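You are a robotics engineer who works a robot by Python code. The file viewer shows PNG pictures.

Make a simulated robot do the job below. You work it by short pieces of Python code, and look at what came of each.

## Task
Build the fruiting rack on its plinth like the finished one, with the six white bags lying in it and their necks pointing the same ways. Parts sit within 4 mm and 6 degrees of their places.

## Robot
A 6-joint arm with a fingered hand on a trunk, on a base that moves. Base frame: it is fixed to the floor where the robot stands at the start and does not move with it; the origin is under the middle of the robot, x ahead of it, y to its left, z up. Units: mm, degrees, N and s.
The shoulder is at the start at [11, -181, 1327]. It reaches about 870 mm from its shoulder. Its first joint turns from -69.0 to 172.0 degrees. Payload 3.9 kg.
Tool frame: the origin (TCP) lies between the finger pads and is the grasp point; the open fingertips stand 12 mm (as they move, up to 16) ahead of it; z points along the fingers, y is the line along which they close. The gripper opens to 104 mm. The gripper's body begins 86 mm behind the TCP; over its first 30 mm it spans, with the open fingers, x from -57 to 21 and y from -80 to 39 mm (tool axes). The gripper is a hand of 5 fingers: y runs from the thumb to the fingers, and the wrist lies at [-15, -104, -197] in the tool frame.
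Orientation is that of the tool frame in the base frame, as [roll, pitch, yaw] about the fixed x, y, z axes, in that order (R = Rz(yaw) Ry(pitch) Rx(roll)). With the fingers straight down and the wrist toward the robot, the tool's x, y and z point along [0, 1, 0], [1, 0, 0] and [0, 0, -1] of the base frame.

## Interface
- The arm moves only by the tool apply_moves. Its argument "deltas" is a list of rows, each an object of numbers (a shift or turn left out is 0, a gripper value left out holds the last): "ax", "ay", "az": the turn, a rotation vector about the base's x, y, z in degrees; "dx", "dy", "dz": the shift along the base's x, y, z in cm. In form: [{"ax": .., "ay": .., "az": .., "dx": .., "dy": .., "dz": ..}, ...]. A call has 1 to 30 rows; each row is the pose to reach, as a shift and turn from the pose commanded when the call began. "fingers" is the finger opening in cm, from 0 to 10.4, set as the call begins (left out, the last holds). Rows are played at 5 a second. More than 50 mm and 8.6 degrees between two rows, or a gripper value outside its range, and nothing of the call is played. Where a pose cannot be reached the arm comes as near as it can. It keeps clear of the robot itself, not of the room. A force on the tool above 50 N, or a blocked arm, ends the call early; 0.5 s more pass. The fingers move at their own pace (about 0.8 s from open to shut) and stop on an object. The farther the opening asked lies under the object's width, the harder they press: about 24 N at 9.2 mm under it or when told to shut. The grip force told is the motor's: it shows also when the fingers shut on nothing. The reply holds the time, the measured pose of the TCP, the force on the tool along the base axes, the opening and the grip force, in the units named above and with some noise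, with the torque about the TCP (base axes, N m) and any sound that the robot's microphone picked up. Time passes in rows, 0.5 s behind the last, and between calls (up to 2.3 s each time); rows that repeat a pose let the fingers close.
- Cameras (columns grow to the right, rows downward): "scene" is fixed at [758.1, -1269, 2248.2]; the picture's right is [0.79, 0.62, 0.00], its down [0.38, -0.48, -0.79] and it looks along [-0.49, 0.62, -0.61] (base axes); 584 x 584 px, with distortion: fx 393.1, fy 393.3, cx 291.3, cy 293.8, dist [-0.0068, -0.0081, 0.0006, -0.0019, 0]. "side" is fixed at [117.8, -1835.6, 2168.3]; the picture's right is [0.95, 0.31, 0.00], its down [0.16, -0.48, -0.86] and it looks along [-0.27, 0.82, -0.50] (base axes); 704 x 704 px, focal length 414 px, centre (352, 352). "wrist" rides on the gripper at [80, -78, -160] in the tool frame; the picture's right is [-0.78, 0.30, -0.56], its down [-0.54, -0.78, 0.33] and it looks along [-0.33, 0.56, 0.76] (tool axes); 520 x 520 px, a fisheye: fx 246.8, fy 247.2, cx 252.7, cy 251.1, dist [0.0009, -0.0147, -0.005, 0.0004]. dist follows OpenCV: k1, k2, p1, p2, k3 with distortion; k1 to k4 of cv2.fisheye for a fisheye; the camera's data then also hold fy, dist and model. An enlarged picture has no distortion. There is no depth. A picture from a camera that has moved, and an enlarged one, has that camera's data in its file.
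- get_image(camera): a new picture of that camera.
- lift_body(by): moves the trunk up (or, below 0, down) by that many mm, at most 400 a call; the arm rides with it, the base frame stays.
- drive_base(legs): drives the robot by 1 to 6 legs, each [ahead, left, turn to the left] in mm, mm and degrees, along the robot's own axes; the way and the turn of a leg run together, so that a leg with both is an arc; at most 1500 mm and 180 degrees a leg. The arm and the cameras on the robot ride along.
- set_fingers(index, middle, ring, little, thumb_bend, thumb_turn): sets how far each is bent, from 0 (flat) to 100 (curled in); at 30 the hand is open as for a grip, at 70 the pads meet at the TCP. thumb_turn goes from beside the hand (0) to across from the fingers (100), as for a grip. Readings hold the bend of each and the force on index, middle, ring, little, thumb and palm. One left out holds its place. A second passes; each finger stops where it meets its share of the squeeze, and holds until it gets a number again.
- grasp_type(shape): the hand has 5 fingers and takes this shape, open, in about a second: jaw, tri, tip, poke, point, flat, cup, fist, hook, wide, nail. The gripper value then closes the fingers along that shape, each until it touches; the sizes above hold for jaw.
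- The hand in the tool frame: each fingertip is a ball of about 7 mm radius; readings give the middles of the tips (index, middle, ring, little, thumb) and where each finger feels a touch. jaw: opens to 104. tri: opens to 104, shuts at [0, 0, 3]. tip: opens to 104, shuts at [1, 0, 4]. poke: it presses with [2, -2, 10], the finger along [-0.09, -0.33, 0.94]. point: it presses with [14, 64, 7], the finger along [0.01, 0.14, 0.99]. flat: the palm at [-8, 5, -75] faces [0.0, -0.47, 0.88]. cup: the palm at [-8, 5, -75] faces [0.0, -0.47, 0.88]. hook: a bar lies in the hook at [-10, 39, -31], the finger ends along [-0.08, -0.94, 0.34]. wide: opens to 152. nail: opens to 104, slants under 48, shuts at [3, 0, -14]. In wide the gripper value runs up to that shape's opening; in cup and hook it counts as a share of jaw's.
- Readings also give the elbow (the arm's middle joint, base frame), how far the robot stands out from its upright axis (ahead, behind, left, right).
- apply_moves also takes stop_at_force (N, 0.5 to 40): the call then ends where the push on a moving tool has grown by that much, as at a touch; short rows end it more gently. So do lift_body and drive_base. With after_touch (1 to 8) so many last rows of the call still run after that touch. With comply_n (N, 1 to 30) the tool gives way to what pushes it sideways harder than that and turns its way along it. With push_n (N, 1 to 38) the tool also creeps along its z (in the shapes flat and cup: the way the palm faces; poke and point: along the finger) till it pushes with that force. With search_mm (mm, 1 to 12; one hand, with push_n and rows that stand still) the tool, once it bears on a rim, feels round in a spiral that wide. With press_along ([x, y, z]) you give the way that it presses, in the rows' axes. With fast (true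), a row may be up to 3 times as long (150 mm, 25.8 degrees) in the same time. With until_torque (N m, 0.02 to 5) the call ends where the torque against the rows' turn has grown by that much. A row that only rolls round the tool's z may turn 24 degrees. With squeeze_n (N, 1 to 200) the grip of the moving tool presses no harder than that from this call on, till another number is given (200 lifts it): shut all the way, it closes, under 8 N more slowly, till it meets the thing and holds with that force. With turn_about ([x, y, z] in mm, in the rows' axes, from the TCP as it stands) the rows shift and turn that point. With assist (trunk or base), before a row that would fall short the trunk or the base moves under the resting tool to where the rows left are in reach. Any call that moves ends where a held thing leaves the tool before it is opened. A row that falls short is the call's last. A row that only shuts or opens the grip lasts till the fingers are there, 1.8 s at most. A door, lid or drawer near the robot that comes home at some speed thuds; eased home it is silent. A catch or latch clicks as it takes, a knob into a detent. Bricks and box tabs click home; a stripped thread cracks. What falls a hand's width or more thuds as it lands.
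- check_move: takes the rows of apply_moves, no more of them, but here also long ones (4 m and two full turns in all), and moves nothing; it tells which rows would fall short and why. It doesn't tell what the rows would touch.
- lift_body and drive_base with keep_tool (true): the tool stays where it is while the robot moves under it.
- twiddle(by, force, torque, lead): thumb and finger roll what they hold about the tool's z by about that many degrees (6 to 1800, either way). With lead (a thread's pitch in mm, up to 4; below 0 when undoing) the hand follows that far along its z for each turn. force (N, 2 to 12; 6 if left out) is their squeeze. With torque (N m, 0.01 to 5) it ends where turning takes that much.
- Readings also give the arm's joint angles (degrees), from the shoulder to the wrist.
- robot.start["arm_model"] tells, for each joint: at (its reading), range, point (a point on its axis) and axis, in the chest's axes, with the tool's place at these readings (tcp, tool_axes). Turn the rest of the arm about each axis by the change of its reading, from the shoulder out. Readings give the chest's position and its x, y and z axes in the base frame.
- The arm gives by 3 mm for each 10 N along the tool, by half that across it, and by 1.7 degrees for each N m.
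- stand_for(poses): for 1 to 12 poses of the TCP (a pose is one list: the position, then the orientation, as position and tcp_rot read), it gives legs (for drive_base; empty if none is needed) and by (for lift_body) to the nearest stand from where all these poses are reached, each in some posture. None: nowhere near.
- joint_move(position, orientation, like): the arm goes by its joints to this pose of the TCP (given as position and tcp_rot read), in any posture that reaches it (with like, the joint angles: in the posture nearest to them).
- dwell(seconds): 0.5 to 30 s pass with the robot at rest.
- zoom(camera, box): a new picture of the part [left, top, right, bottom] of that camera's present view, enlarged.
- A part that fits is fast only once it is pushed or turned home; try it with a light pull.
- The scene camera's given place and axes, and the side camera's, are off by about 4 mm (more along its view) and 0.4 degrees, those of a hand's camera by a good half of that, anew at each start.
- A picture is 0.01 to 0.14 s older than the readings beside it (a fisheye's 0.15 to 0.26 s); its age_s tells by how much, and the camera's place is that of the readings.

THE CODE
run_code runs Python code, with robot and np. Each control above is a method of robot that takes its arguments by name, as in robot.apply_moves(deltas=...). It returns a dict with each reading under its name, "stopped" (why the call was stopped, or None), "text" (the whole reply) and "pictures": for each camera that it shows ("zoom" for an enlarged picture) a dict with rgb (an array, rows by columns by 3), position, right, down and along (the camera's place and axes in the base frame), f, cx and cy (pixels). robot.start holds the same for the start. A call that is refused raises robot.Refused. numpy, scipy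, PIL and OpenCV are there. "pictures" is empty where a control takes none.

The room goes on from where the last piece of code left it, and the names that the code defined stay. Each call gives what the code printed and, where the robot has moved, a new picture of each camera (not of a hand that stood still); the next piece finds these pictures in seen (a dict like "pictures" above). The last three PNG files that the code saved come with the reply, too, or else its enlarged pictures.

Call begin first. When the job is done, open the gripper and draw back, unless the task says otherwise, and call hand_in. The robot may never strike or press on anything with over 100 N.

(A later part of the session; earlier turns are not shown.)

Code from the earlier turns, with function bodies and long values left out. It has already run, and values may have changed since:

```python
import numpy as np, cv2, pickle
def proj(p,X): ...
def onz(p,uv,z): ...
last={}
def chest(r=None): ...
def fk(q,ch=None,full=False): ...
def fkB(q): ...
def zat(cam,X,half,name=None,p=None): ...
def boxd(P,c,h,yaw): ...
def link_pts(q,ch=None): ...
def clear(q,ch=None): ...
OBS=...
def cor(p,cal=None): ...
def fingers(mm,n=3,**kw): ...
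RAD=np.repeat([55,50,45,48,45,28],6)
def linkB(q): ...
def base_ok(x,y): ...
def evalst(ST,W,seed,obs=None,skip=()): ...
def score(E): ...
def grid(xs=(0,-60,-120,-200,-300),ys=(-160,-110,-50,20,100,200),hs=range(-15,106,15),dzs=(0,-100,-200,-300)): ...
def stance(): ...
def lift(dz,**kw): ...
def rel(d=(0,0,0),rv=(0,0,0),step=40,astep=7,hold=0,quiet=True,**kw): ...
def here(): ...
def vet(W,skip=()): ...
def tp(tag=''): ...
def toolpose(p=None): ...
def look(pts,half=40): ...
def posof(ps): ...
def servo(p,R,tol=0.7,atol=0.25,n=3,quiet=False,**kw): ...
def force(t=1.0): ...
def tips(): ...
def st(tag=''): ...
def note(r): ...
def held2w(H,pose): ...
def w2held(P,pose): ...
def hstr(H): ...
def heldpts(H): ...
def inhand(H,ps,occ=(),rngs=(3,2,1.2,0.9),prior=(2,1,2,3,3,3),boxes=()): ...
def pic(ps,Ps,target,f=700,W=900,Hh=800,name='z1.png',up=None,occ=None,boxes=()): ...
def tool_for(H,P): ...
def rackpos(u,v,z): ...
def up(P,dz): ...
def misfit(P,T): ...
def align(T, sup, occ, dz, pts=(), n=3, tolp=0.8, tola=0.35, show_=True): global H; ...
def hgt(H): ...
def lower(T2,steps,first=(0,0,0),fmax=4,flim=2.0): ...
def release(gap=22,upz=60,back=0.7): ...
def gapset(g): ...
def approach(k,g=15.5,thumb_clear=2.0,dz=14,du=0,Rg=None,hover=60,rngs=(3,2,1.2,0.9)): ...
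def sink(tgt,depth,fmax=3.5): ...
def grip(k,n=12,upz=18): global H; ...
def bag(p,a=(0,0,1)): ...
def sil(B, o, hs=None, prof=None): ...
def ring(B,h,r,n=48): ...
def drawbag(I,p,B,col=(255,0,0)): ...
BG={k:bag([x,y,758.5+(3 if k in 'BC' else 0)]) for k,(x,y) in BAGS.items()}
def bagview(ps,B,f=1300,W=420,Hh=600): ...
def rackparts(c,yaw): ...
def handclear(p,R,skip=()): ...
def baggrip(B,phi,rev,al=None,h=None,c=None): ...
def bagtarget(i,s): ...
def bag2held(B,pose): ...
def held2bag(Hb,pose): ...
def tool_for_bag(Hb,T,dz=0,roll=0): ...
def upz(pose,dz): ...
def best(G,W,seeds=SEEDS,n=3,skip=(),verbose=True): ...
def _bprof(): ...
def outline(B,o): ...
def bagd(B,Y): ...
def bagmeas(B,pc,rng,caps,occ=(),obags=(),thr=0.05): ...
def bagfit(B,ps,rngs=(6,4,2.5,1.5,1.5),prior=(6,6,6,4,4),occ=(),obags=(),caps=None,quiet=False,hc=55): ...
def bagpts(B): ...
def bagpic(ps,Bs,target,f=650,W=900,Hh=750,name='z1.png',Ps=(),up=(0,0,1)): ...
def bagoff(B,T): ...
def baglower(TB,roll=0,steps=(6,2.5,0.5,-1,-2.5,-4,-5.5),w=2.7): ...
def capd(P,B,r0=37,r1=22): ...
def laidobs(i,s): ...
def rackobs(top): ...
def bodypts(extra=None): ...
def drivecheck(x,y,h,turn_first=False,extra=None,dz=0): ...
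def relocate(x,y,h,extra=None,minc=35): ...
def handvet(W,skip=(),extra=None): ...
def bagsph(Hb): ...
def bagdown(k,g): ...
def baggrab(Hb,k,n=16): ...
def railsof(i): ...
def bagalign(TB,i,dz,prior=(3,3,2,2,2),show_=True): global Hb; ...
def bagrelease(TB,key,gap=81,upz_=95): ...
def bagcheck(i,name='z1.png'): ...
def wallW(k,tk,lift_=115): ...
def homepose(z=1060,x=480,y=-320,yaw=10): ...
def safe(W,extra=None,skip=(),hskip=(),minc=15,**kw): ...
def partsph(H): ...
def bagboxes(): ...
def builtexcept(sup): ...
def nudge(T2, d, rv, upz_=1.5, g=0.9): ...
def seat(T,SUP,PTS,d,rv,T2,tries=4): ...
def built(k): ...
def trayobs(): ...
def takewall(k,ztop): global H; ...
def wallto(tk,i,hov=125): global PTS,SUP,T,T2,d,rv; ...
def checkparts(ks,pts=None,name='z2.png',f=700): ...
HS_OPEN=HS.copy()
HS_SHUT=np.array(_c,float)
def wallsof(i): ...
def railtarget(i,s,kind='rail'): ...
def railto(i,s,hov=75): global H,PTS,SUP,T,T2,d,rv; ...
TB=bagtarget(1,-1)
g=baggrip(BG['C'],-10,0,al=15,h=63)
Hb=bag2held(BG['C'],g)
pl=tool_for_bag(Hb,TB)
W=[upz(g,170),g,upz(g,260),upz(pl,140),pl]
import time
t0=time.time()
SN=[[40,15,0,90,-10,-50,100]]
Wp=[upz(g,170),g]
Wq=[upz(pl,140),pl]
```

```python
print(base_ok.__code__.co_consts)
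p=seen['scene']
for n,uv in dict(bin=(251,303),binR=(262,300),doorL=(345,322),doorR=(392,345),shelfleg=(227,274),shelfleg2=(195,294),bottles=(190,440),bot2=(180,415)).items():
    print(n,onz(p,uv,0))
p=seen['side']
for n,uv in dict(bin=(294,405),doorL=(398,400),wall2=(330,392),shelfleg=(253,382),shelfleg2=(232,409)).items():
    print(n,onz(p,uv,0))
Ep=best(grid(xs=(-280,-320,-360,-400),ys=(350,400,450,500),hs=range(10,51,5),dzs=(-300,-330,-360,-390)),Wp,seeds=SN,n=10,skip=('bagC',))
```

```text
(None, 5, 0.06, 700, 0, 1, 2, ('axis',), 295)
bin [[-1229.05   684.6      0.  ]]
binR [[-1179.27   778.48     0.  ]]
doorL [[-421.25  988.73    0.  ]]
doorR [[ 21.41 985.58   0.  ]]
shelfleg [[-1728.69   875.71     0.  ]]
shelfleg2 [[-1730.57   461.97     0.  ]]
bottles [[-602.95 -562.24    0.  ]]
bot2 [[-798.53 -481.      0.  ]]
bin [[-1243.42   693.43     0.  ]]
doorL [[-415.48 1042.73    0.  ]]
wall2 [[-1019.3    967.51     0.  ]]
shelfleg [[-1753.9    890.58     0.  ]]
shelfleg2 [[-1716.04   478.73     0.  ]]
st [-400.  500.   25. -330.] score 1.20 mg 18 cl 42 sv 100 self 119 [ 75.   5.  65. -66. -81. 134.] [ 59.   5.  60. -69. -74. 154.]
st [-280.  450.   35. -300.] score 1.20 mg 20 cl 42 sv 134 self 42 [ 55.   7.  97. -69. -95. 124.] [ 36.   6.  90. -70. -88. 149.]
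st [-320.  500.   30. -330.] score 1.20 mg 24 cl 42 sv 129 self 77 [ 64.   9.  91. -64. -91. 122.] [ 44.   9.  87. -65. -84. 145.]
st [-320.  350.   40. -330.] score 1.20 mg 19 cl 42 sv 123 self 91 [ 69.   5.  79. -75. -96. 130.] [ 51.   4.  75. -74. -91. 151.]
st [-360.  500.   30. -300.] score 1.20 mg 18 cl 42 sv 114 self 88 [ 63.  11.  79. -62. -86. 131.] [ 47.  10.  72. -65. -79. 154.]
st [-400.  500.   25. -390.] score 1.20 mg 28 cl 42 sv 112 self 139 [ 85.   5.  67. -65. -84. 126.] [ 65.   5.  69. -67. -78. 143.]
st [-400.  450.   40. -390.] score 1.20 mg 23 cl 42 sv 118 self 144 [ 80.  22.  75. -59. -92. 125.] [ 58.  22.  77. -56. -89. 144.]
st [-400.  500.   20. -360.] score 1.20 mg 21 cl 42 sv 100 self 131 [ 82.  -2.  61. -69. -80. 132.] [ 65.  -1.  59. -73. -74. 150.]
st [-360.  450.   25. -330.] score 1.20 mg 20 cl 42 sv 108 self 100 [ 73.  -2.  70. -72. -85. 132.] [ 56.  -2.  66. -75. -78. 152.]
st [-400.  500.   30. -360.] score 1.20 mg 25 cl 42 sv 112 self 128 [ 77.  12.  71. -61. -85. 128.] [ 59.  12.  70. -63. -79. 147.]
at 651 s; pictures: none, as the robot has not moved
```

```python
HS=HS_SHUT
_=safe([homepose(1080)])
note(robot.grasp_type(shape='jaw')); fingers(104,5); HS=HS_OPEN
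relocate(-360,480,30); print(stance())
ps=look(bagpts(BG['C']))
Bc=bagfit(BG['C'],ps,prior=(6,6,1,.2,.2)); print(Bc)
```

```text
st [-111.  -34.   30.  -45.] score 0.82 mg 12 cl 148 sv 62 self 120 [ 18.  48. 109.  83. -93. -43.] [  26.   35.  121.   42. -103.   11.]
every row is in reach
hand clearance (71, 'R1b', 7, [425.0, -86.0, 998.0])
 pos [ 465.1  -65.7 1080. ] rot [-179.9    0.1  130.4] F [0.  0.5 0.8] T [0.0, -0.02, 0.03] gap 23.0 ff 0.0 stop: None
drive clearance (126, 'R1a') True tool ends at [ 215.37  444.68 1080.1 ]
drive [-364.1, 478.2, 30.4] pos [ 208.8  454.2 1081.9] rot [-179.9    0.   130.5] F [-0.2  0.3 -0.6] T [0.0, 0.03, -0.03] gap 104.0 ff 0.1 stop: None
[-364.1  478.2   30.4  -45.3]
bagfit n 78 inl 0.77 med 0.30 x [-0.61  0.36  0.34  0.01  0.  ] sd [0.69 0.2  0.96 0.2  0.18] p [433.13 403.14 761.84] a [-0.0, -0.0, 1.0]
{'p': array([433.13, 403.14, 761.84]), 'a': array([-0., -0.,  1.])}
at 660 s; pictures: scene, wrist, side, 1703_zoom.png, 1704_zoom.png, 1705_zoom.png
```

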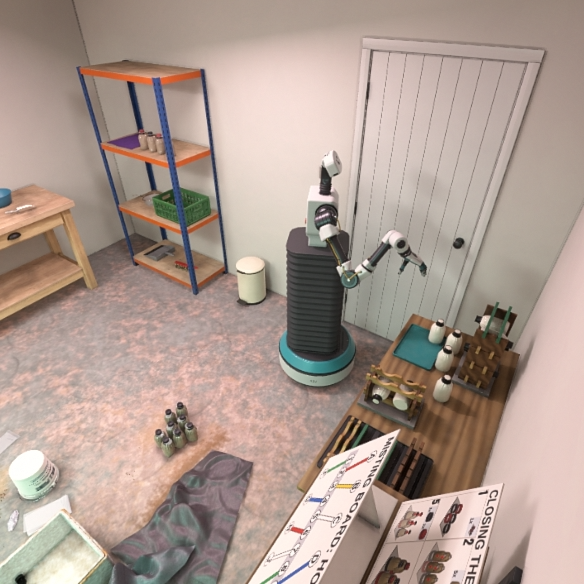

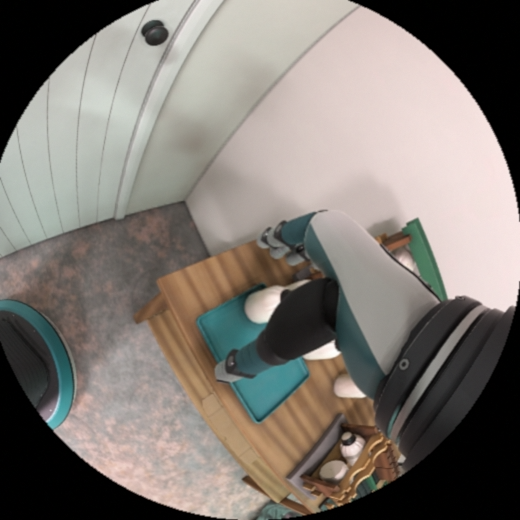

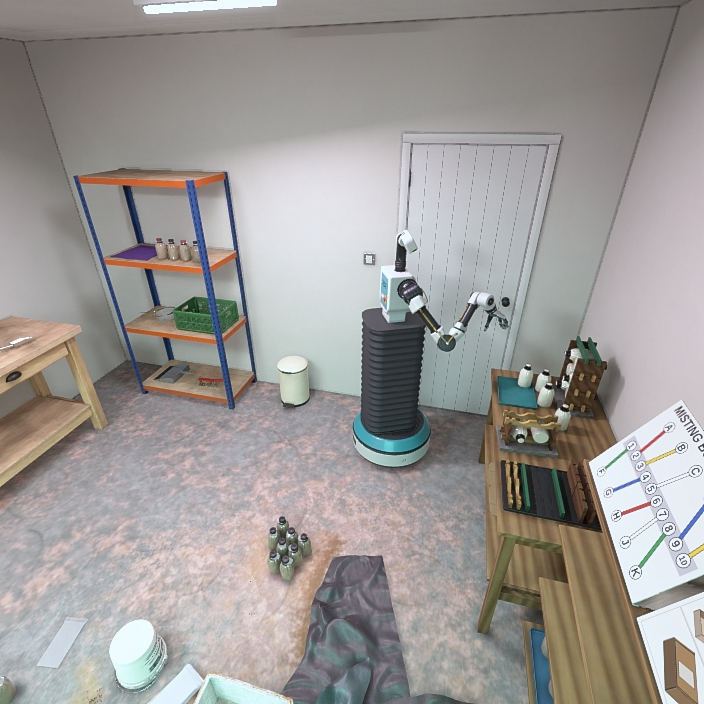

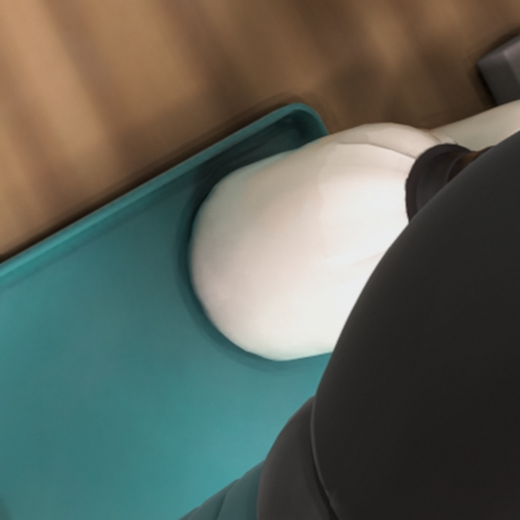

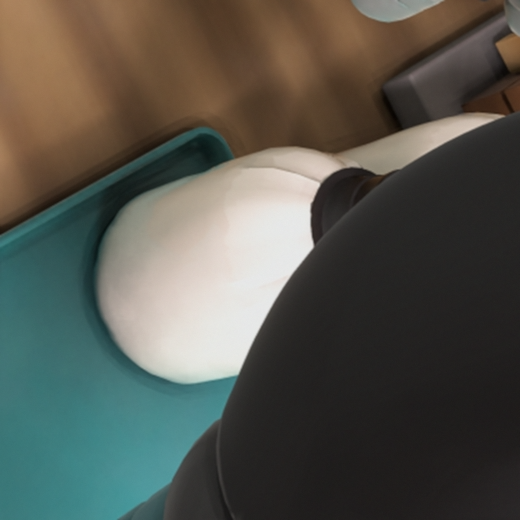

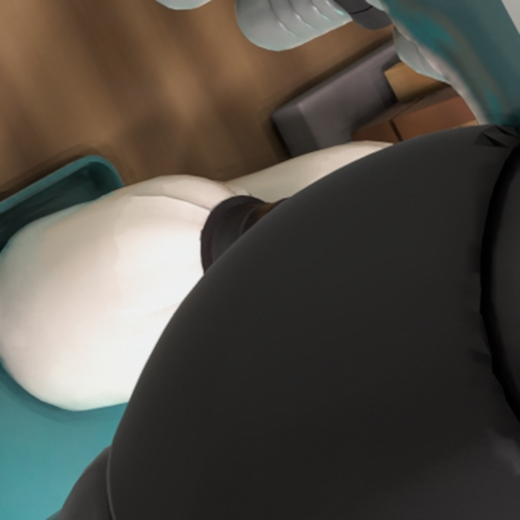

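```python
BG['C']=dict(p=np.array([433.0,403.2,761.7]),a=np.array([0,0,1.]))
g=baggrip(BG['C'],-10,0,al=15,h=63)
W=[(g[0]+[-80,0,450],g[1])]
_=safe(W)
print(stance(),here()[0])
lift(-330)
print(stance(),here()[0])
_=vet([upz(g,170),g],skip=('bagC',))
```

```text
st [-364.  478.   30.  -46.] score 0.67 mg 10 cl 353 sv 54 self 31 [  28.   32.  121.   39. -105.   10.] [ 50.   3.  80. -70. -89. 129.]
every row is in reach
hand clearance (225, 'bagC', 15, [210.0, 453.0, 1081.0])
 pos [ 351.4  403.3 1276.1] rot [-179.9  -75.1  -10. ] F [-0.4 -0.2  0.1] T [0.02, -0.02, -0.03] gap 104.0 ff 0.1 stop: None
[-364.1  478.2   30.4  -44.9] [ 351.4  403.3 1276.1]
lift [-309.6, 509.3, 981.9] pos [351.1 404.6 992. ] rot [-180.   -74.7   -9.9] F [-0.3 -0.4  0. ] T [0.01, 0.0, -0.05] gap 104.0 ff 0.0 stop: None
[-364.1  478.2   30.4 -344.7] [351.1 404.6 992. ]
st [-364.  478.   30. -345.] score 1.20 mg 21 cl 42 sv 119 self 105 [ 64.   4.  97. -69. -94. 116.] [ 53.   9.  76. -66. -82. 147.]
every row is in reach
at 669 s; pictures: scene, wrist, side
```

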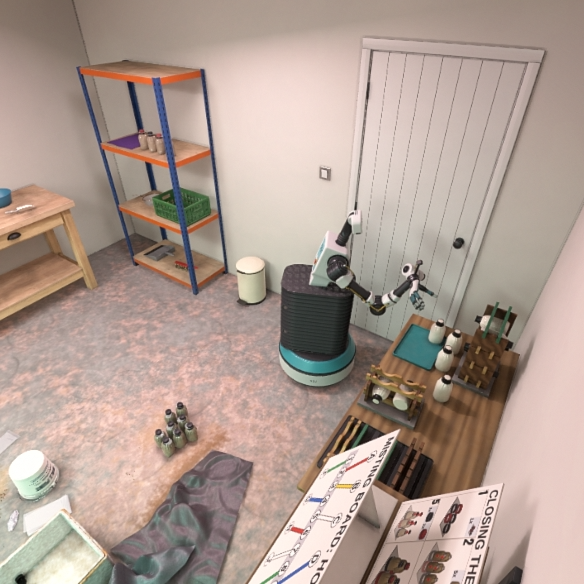

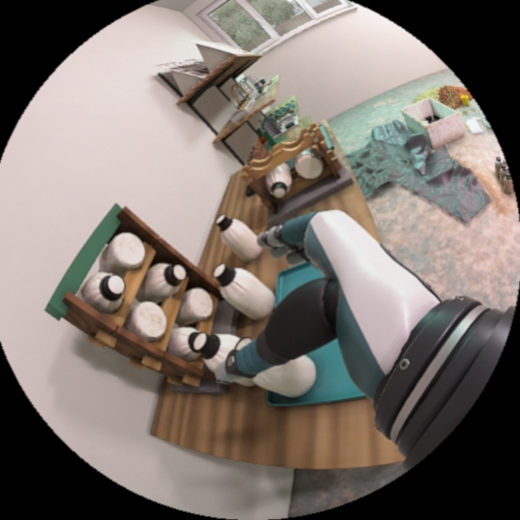

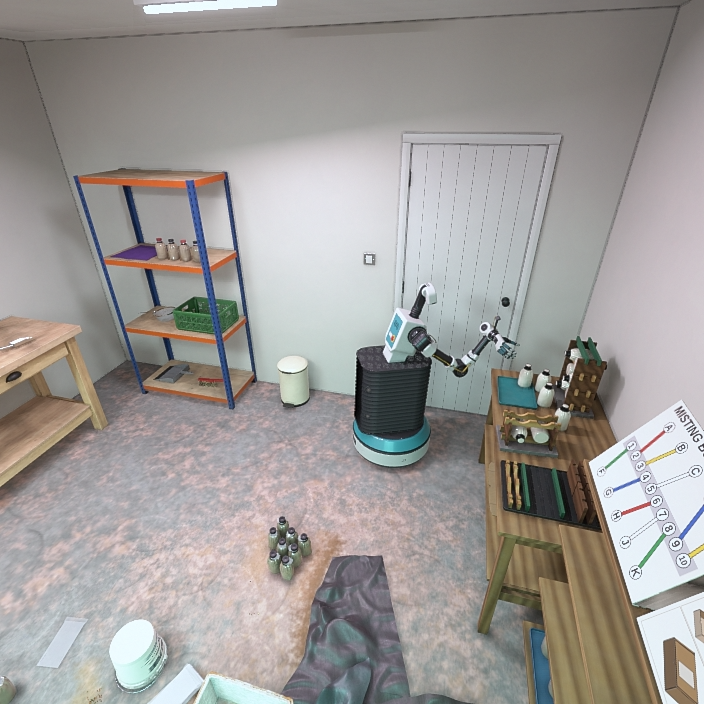

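```python
_=safe([upz(g,170)],hskip=())
Hb=bagdown('C',g)
print(Hb)
```

```text
st [-364.  478.   30. -345.] score 1.41 mg 21 cl 84 sv 126 self 134 [ 64.   4.  97. -69. -94. 116.] [ 72.   9.  78. -64. -88. 126.]
every row is in reach
hand clearance (65, 'bagC', 19, [432.0, 403.0, 995.0])
 pos [431.9 403.9 995.1] rot [-179.7  -75.1  -10.5] F [ 0.6 -0.2  0.1] T [0.01, 0.01, -0.02] gap 104.0 ff 0.0 stop: None
 pos [431.6 401.4 897.6] rot [-179.7  -75.2  -10.4] F [ 0.3 -0.3  0.8] T [-0.01, -0.01, -0.04] gap 104.0 ff 0.1 stop: None
servo 1 at [431.91 402.29 883.98] err [0.11 1.09 0.72] [ 0.25 -0.13  0.01] F [0.1, 0.4, -0.2]
 pos [427.9 405.9 841.5] rot [-176.1  -76.1  -13.3] F [-0.2 -0.7 -0.1] T [0.02, -0.03, -0.02] gap 104.0 ff 0.1 stop: stopped in row 3: the arm was blocked (forearm on something outside); the commanded pose is now the measured one
 p [428.08 406.29 841.65] F [-0.57  0.49 -0.73] T [0.02, -0.03, -0.02] ff [0.0, 0.1, 0.0, 0.1, 0.1, 0.0] gap 104.0 tips [[6.4, 59.1, 3.5], [-10.9, 58.6, 4.4], [0.5, -59.6, 1.4]] stopped in row 3: the arm was blocked (forearm on something outside); the commanded pose is now the measured one
bagfit n 116 inl 0.83 med 0.42 x [-3.56  1.8   2.87 -0.01  0.04] sd [0.85 0.7  0.39 0.19 0.19] p [436.55 401.43 764.57] a [0.0, -0.001, 1.0]
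{'p': array([-74.15,   4.13,  28.62]), 'a': array([ 0.97, -0.02, -0.24])}
{'p': array([-74.15,   4.13,  28.62]), 'a': array([ 0.97, -0.02, -0.24])}
at 679 s; hardest press of base, trunk or arm so far: 53 N; pictures: scene, wrist, side, z1.png, z2.png
```

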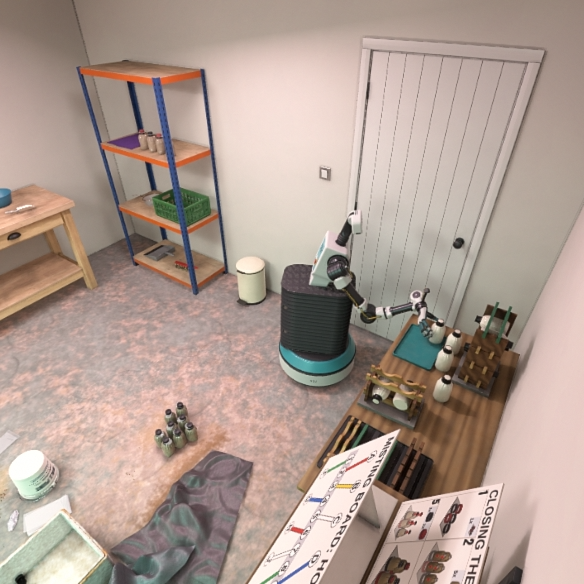

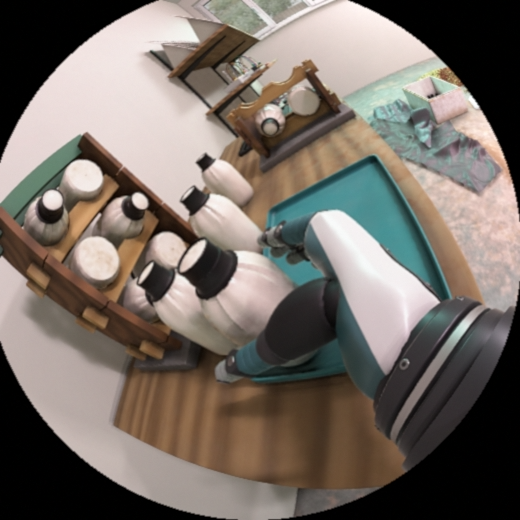

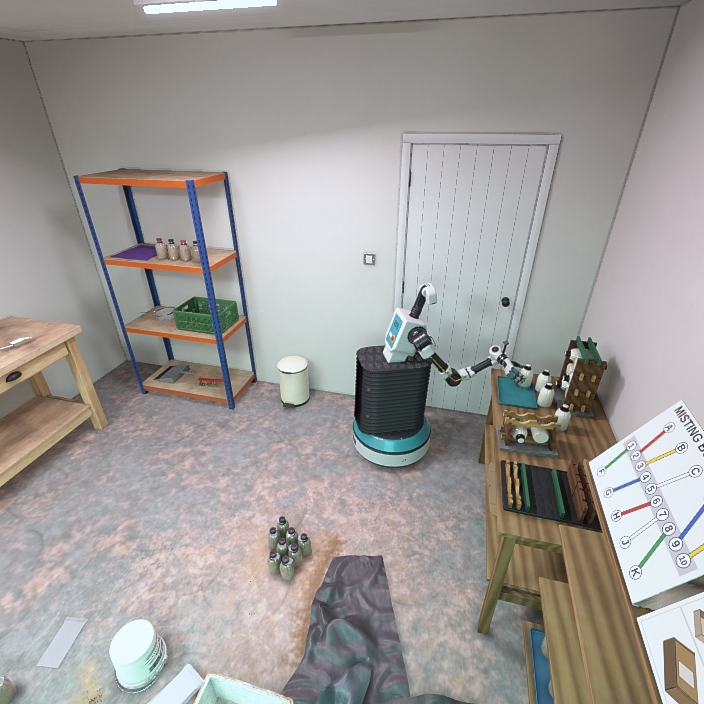

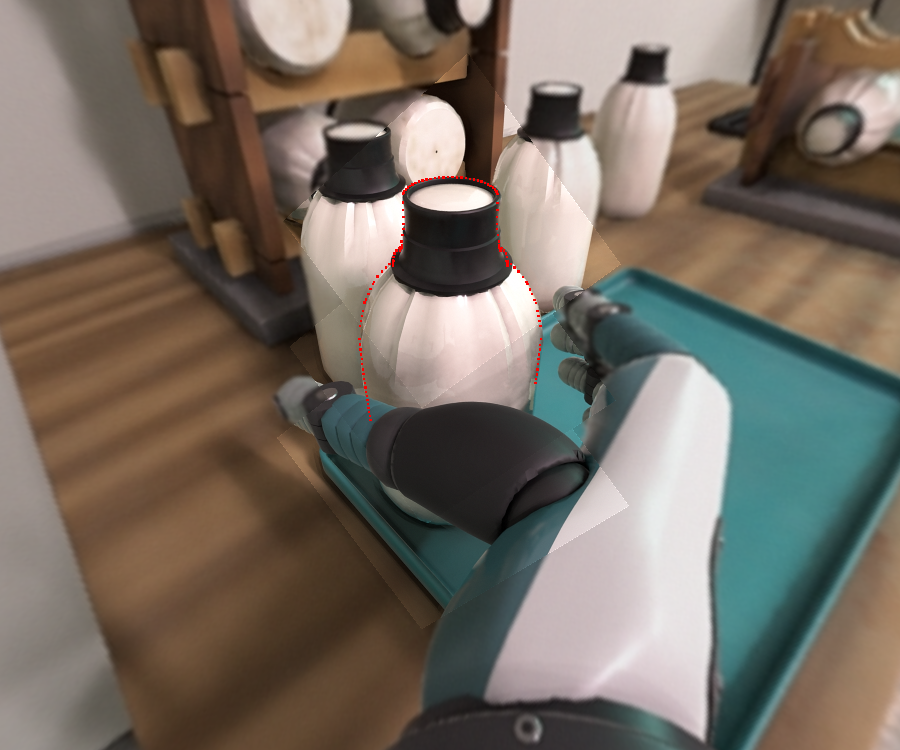

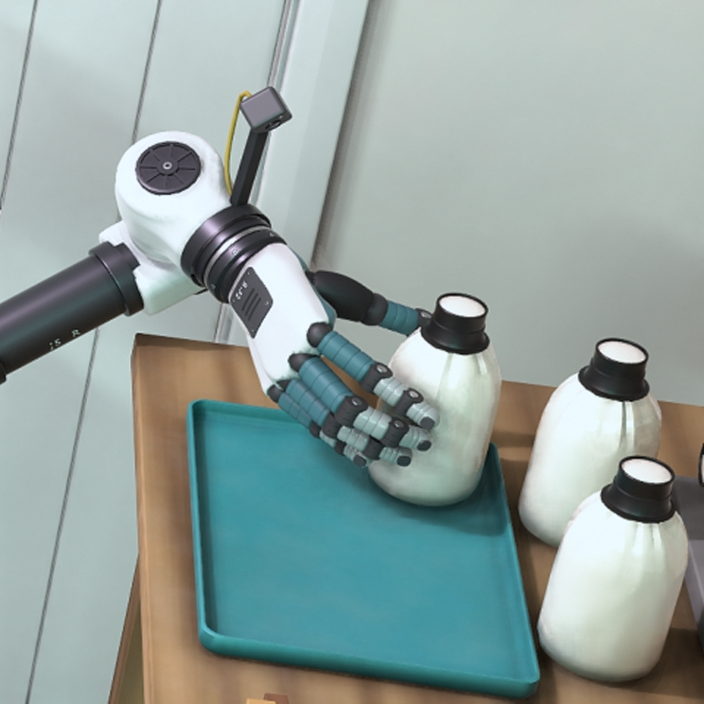

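```python
r0=dict(last) if isinstance(last,dict) else None
print(r0['joint angles'], r0['elbow'], r0['position'], r0['tcp_rot'])
pzs=zat('side',np.array([200,470,800.]),150,'z1.png')
pzc=zat('scene',np.array([200,470,800.]),150,'z2.png')
rel((0,0,25),step=12,hold=1)
st()
```

```text
[53.1, 8.4, 0.0, 83.2, -65.7, -83.4, 142.7] [13.8, 437.6, 714.5] [427.1, 406.2, 843.1] [-176.1, -76.1, -13.3]
 p [427.84 406.1  868.15] F [-0.6  0.3  0.6] T [-0.02, 0.01, -0.02] ff [0.1, 0.0, 0.1, 0.0, 0.0, 0.0] gap 104.0 tips [[6.4, 59.1, 3.5], [-10.9, 58.6, 4.4], [0.5, -59.6, 1.4]]
at 680 s; hardest press of base, trunk or arm so far: 53 N; pictures: scene, wrist, side, z1.png, z2.png
```

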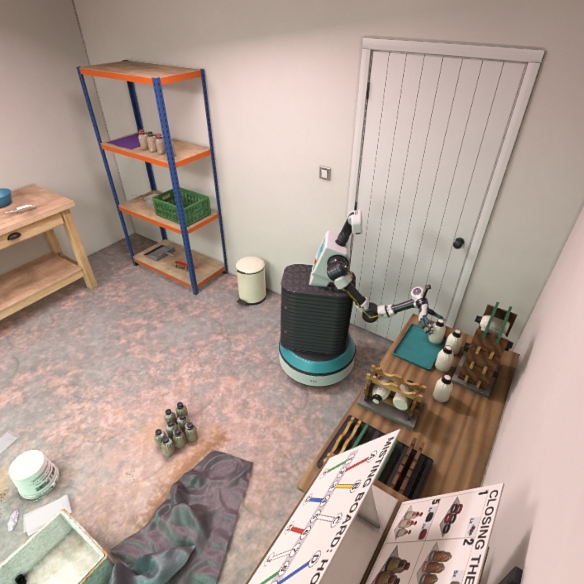

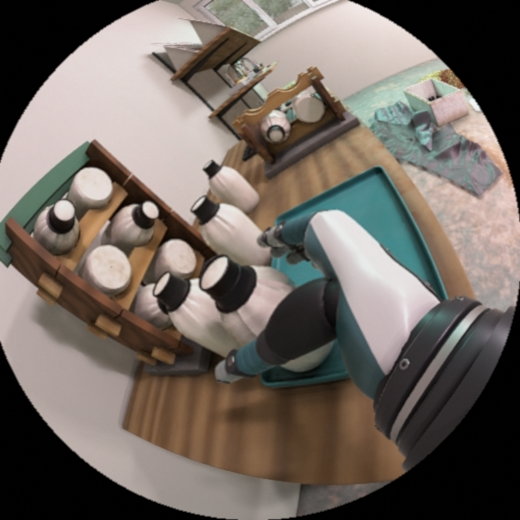

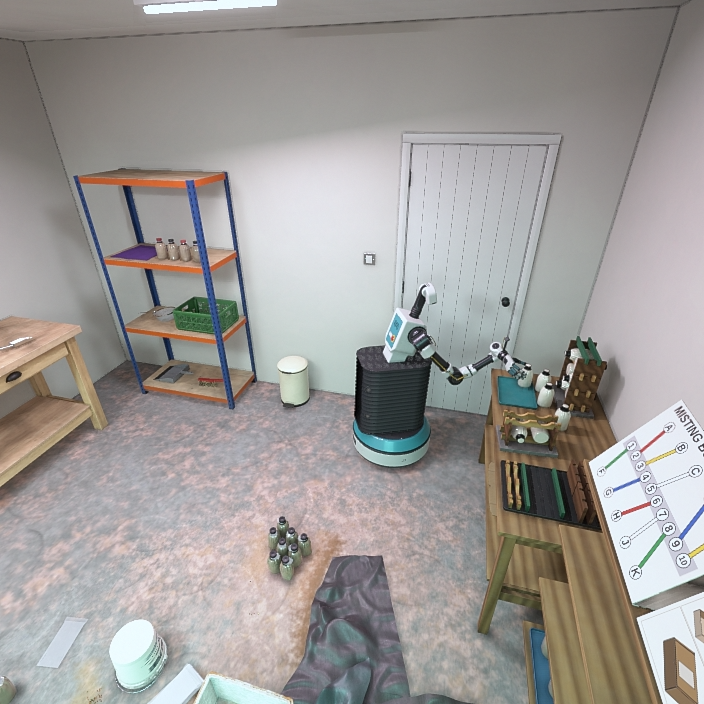

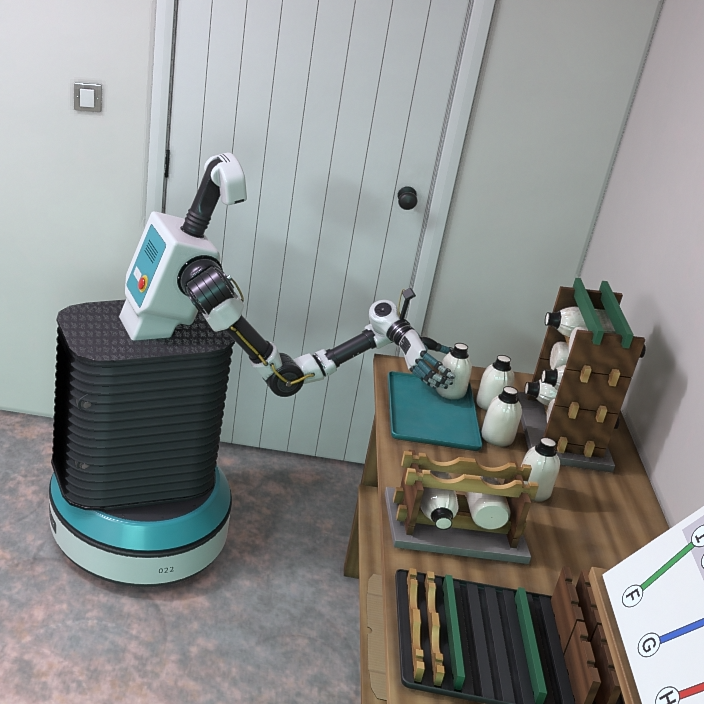

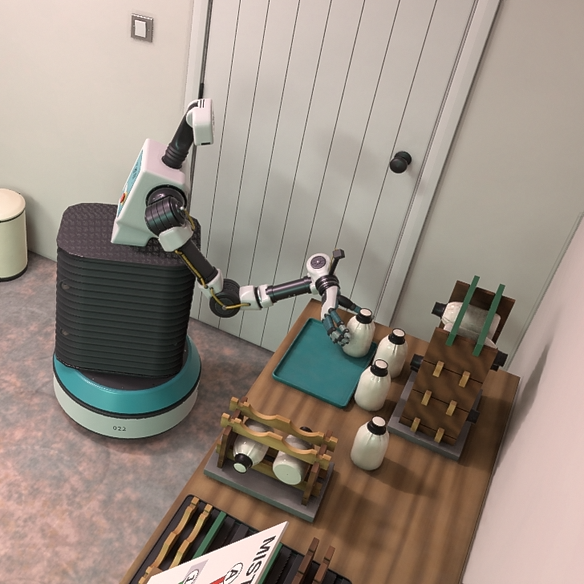

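```python
am=robot.start['arm_model']; print(am)
q=np.array(last['joint angles']); print(q)
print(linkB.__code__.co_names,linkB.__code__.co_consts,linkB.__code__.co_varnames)
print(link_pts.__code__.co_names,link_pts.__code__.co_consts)
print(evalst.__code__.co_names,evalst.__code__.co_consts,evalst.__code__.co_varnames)
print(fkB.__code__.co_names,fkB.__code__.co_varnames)
import dis
dis.dis(linkB)
```

```text
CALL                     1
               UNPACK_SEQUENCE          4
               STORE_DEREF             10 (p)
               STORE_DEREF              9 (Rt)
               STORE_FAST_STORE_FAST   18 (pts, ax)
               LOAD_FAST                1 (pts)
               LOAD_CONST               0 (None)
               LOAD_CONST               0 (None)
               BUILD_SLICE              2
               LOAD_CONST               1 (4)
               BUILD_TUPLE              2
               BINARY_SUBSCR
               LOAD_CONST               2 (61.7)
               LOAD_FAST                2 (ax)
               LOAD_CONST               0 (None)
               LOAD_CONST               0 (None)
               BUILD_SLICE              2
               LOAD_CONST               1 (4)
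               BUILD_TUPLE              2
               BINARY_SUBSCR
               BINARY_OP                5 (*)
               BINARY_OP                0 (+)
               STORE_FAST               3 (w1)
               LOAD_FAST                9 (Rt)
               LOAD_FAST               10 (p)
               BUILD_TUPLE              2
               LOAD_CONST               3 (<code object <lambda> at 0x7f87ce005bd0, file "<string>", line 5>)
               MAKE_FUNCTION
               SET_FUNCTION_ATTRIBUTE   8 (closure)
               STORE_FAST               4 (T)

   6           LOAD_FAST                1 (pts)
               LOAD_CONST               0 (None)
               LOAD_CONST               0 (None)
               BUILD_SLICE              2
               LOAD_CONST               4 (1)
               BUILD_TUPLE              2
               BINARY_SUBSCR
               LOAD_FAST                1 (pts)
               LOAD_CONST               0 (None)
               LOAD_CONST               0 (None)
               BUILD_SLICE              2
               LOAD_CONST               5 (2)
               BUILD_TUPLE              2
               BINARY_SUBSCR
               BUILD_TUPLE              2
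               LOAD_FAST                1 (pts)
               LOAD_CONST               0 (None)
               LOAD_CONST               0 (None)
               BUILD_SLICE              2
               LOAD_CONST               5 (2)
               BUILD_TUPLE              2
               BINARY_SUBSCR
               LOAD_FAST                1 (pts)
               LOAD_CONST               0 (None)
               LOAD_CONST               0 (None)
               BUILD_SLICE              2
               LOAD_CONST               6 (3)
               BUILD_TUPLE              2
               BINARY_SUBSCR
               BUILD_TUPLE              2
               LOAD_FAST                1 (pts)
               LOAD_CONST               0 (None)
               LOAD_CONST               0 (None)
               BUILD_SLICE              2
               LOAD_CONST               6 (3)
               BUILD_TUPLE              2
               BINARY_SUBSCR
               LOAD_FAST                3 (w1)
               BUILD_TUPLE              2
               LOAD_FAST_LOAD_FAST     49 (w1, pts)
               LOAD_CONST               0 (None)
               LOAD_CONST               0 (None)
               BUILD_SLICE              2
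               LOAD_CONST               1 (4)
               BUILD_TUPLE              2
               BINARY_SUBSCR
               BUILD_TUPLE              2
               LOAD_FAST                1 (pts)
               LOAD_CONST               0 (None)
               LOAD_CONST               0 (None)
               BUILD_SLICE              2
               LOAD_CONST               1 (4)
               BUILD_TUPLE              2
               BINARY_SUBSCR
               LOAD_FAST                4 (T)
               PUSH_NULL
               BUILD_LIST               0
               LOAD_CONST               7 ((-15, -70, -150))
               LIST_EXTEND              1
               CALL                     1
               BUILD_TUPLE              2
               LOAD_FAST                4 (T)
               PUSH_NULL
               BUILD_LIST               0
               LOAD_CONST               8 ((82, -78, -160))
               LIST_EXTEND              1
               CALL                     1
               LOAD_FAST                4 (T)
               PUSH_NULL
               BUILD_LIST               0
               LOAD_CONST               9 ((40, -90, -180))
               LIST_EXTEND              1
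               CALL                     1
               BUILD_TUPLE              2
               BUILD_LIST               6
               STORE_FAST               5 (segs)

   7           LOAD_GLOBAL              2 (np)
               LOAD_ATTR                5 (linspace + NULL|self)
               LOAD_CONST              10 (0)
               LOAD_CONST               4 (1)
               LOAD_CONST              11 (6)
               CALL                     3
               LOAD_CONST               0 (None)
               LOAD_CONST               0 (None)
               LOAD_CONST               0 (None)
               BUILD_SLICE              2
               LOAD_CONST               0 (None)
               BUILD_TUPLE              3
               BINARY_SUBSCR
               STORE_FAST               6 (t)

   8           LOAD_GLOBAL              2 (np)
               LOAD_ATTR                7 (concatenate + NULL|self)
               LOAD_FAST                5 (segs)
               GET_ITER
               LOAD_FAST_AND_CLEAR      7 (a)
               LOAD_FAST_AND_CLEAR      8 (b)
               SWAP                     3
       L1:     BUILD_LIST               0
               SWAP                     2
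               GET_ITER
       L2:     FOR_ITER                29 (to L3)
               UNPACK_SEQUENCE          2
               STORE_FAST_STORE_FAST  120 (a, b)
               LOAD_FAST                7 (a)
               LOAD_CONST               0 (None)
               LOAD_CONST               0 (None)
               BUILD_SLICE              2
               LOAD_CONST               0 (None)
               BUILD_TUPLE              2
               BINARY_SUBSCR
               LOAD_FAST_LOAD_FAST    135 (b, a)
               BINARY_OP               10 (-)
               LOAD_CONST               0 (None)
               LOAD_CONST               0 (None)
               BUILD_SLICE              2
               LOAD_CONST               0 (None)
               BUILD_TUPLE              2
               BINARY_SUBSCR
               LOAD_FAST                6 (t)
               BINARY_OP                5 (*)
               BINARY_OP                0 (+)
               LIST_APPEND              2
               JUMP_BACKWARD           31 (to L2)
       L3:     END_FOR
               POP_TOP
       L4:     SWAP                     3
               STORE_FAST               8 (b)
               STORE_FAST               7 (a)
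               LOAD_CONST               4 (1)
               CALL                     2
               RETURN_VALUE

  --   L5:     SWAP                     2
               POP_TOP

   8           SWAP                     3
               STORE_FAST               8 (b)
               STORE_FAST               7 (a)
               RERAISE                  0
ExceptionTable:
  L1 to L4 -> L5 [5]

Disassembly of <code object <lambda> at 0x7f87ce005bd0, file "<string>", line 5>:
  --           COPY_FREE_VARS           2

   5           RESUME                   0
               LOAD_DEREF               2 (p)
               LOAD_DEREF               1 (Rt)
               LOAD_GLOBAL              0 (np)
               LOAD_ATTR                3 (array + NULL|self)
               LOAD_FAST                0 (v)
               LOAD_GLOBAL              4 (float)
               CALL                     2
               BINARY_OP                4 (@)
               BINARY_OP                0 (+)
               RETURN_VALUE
at 680 s; hardest press of base, trunk or arm so far: 53 N; pictures: none, as the robot has not moved
```

```python
print({k:(v if k!='joints' else None) for k,v in am.items()} if isinstance(am,dict) else am)
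print(str(am)[:1500])
q=np.array(last['joint angles']); print(q)
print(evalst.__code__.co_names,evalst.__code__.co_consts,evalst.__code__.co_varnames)
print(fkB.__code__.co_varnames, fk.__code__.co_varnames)
q6=np.delete(q,2) if len(q)==7 else q
try:
    out=fk(q,full=True); print([np.round(o,2) if not hasattr(o,'as_matrix') else o for o in out])
except Exception as e: print('err',e)
```

```text
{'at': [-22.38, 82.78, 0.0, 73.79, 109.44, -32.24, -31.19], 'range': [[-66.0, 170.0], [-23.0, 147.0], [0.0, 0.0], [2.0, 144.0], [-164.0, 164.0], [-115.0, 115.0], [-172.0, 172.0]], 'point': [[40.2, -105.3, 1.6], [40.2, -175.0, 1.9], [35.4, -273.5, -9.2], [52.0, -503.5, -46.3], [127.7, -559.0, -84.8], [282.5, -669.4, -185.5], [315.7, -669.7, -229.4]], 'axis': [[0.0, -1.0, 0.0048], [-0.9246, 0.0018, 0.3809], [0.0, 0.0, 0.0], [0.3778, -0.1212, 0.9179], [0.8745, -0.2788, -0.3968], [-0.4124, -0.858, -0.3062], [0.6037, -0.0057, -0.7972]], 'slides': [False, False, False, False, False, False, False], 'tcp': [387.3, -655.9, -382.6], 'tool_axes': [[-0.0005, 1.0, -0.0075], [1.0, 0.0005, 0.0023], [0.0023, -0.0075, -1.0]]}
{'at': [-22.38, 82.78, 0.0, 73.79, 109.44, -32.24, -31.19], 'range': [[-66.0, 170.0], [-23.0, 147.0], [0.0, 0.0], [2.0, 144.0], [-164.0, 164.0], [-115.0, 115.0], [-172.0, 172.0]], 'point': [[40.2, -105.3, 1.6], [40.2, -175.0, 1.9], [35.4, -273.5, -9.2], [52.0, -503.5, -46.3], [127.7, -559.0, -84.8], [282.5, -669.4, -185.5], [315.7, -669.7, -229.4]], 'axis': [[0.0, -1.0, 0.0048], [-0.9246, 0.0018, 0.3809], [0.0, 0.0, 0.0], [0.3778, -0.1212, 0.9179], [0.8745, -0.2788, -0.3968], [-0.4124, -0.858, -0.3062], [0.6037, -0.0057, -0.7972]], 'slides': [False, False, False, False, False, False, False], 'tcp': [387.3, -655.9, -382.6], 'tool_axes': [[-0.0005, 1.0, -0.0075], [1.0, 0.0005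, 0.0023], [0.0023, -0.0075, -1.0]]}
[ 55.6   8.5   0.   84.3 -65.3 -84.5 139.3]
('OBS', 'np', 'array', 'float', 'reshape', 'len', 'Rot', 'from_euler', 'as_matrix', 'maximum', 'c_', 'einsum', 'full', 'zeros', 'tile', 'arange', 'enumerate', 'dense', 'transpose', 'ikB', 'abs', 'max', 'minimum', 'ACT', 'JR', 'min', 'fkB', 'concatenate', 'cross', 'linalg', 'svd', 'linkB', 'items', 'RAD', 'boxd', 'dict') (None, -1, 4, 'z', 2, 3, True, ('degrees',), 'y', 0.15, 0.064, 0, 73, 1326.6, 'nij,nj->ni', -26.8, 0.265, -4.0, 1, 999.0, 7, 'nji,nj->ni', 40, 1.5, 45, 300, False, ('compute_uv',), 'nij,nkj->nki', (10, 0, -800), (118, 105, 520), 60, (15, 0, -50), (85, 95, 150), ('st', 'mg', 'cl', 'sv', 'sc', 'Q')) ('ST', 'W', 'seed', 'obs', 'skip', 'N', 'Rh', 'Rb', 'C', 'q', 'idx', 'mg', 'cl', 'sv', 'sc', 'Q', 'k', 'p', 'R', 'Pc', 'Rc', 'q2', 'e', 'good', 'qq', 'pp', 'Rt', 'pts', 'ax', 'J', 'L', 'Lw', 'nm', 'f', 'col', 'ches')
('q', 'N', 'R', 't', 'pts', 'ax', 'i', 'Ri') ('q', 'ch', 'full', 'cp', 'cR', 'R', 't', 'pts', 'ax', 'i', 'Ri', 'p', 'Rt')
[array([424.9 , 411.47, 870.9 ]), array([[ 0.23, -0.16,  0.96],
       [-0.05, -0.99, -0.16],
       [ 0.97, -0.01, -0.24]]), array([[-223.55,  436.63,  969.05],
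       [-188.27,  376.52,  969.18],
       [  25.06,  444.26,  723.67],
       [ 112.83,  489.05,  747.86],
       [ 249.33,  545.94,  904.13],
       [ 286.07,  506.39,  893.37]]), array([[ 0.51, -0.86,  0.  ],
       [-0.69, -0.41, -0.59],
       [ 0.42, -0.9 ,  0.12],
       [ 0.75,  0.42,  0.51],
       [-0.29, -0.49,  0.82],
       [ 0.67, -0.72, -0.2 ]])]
at 680 s; hardest press of base, trunk or arm so far: 53 N; pictures: none, as the robot has not moved
```

```python
from PIL import Image, ImageDraw
print(RAD)
pp,Rt,pts,ax=fk(q,full=True)
cp,cR=chest()
Lc=linkB(np.array([q]))[0]
print(Lc.shape)
Lw=Lc@np.array(cR).T+cp if True else None
w1=pts[4]-61.7*ax[4]
def ov(cam,X,half,name):
    p=zat(cam,X,half)
    I=Image.fromarray(p['rgb']).convert('RGB'); dr=ImageDraw.Draw(I)
    for Xs,col in ((Lw,(255,0,0)),([pts[3]+(w1-pts[3])*t for t in np.linspace(0,1,6)],(0,255,0)),([pts[4]+s*ax[4] for s in (-120,-100,-80,-60,-40,-20,0,20,40)],(0,120,255))):
        for u,v in proj(p,np.array(Xs)):
            dr.ellipse([u-3,v-3,u+3,v+3],fill=col)
    I.save(name); return p
pa=ov('side',np.array([170,500,820.]),55,'z1.png')
pb=ov('scene',np.array([170,500,820.]),65,'z2.png')
```

```text
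[55 55 55 55 55 55 50 50 50 50 50 50 45 45 45 45 45 45 48 48 48 48 48 48 45 45 45 45 45 45 28 28 28 28 28 28]
(36, 3)
at 680 s; hardest press of base, trunk or arm so far: 53 N; pictures: z1.png, z2.png
```

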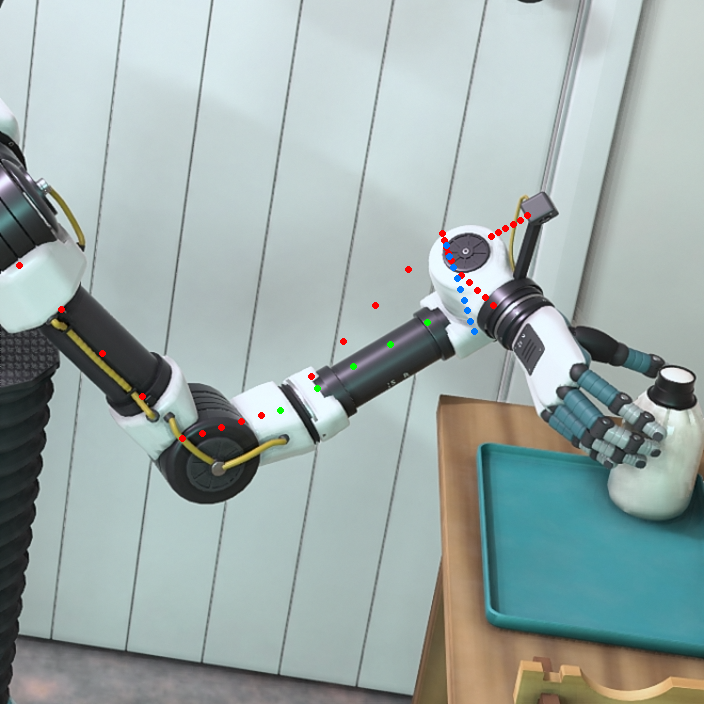

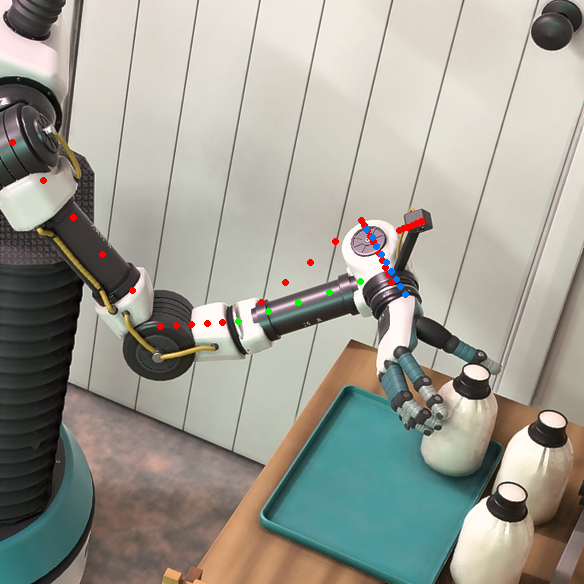

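```python
o=link_pts(q); print(type(o), [np.shape(x) for x in o] if isinstance(o,tuple) else np.shape(o))
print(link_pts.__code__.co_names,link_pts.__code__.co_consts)
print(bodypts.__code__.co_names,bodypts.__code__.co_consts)
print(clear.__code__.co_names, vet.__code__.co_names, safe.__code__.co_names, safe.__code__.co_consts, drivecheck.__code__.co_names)
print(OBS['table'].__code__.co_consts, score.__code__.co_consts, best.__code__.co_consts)
qc=np.array(r0['joint angles'])
pp,Rt,pts,ax=fk(qc,full=True); off=np.array(r0['position'])-pp
print('fk err',off)
for s in (0,-61.7,-75,-90,-100,-110):
    X=pts[4]+s*ax[4]+off; print(s,X,OBS['table'](X[None]))
w1=pts[4]-61.7*ax[4]
for t in (0.4,0.6,0.8,0.9): 
    X=pts[3]+(w1-pts[3])*t+off; print(t,X,OBS['table'](X[None]))
print(onz(cor(pa),(441,397),759),onz(cor(pb),(352,340),759))
```

```text
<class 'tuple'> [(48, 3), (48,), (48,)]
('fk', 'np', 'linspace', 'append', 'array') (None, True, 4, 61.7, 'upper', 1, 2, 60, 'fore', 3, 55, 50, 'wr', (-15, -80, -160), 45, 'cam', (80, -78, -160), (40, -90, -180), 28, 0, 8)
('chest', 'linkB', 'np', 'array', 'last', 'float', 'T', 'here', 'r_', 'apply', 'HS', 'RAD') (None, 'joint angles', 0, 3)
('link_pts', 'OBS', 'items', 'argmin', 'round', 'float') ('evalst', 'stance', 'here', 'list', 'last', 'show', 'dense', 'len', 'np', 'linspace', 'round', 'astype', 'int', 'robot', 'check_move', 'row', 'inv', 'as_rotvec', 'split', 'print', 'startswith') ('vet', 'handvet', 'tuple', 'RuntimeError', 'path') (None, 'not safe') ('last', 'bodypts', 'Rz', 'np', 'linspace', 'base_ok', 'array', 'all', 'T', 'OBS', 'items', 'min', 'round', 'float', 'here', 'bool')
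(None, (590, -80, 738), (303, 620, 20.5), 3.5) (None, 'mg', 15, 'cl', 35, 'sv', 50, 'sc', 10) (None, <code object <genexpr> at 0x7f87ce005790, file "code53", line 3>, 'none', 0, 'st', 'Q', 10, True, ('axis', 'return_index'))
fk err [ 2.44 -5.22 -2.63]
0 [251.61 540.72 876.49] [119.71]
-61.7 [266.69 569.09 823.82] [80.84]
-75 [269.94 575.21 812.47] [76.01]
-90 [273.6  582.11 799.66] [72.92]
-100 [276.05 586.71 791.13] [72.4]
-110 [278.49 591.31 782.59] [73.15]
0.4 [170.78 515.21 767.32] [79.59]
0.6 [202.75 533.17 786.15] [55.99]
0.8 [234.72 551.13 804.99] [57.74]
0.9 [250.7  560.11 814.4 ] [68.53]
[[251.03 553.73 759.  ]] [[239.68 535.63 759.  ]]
at 680 s; hardest press of base, trunk or arm so far: 53 N; pictures: none, as the robot has not moved
```

```python
def linkB(q):
    p,Rt,pts,ax=fkB(q)
    w1=pts[:,4]-61.7*ax[:,4]
    T_=lambda v: p+Rt@np.array(v,float)
    segs=[(pts[:,1],pts[:,2]),(pts[:,2]-35*ax[:,2],pts[:,2]+35*ax[:,2]),(pts[:,2],pts[:,3]),(pts[:,3],(pts[:,3]+w1)/2),((pts[:,3]+w1)/2,w1),(w1-12*ax[:,4],pts[:,4]+15*ax[:,4]),(pts[:,4],T_([-15,-70,-150])),(T_([82,-78,-160]),T_([40,-90,-180]))]
    t=np.linspace(0,1,6)[None,:,None]
    return np.concatenate([a[:,None]+(b-a)[:,None]*t for a,b in segs],1)
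RAD=np.repeat([55,58,52,48,48,52,45,28],6)
def link_pts(q,ch=None):
    cp,cR=chest() if ch is None else ch
    L=linkB(np.array([q],float))[0]@np.array(cR).T+cp
    return L,RAD.astype(float),np.repeat(['upper','elbow','fore','fore','fore','br','wr','cam'],6)
OBS['table']=lambda P: boxd(P,(589,-66,738),(305,636,21),3.5)
L,_r,_n=link_pts(qc); L=L+off
dd=OBS['table'](L)-RAD; print('at contact',dd.min(),_n[dd.argmin()])
L,_r,_n=link_pts(q); dd=OBS['table'](L)-RAD; print('now',dd.min(),_n[dd.argmin()])
Lw=L; pa=ov('side',np.array([170,500,820.]),55,'z1.png')
import dis,io,contextlib
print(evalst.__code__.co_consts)
print(evalst(np.array([stance()]),[here()],list(q),skip=('bagC',)))
```

```text
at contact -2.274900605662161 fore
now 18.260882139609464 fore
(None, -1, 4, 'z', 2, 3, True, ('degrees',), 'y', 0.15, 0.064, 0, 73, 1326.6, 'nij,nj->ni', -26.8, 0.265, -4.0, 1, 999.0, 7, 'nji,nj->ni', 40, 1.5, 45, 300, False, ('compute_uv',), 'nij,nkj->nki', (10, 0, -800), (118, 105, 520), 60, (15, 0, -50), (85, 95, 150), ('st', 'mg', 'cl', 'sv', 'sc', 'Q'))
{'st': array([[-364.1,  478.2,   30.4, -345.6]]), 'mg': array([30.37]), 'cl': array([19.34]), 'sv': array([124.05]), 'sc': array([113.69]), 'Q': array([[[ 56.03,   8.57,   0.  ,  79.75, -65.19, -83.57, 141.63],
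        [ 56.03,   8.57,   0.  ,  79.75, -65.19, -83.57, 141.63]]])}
at 680 s; hardest press of base, trunk or arm so far: 53 N; pictures: z1.png
```

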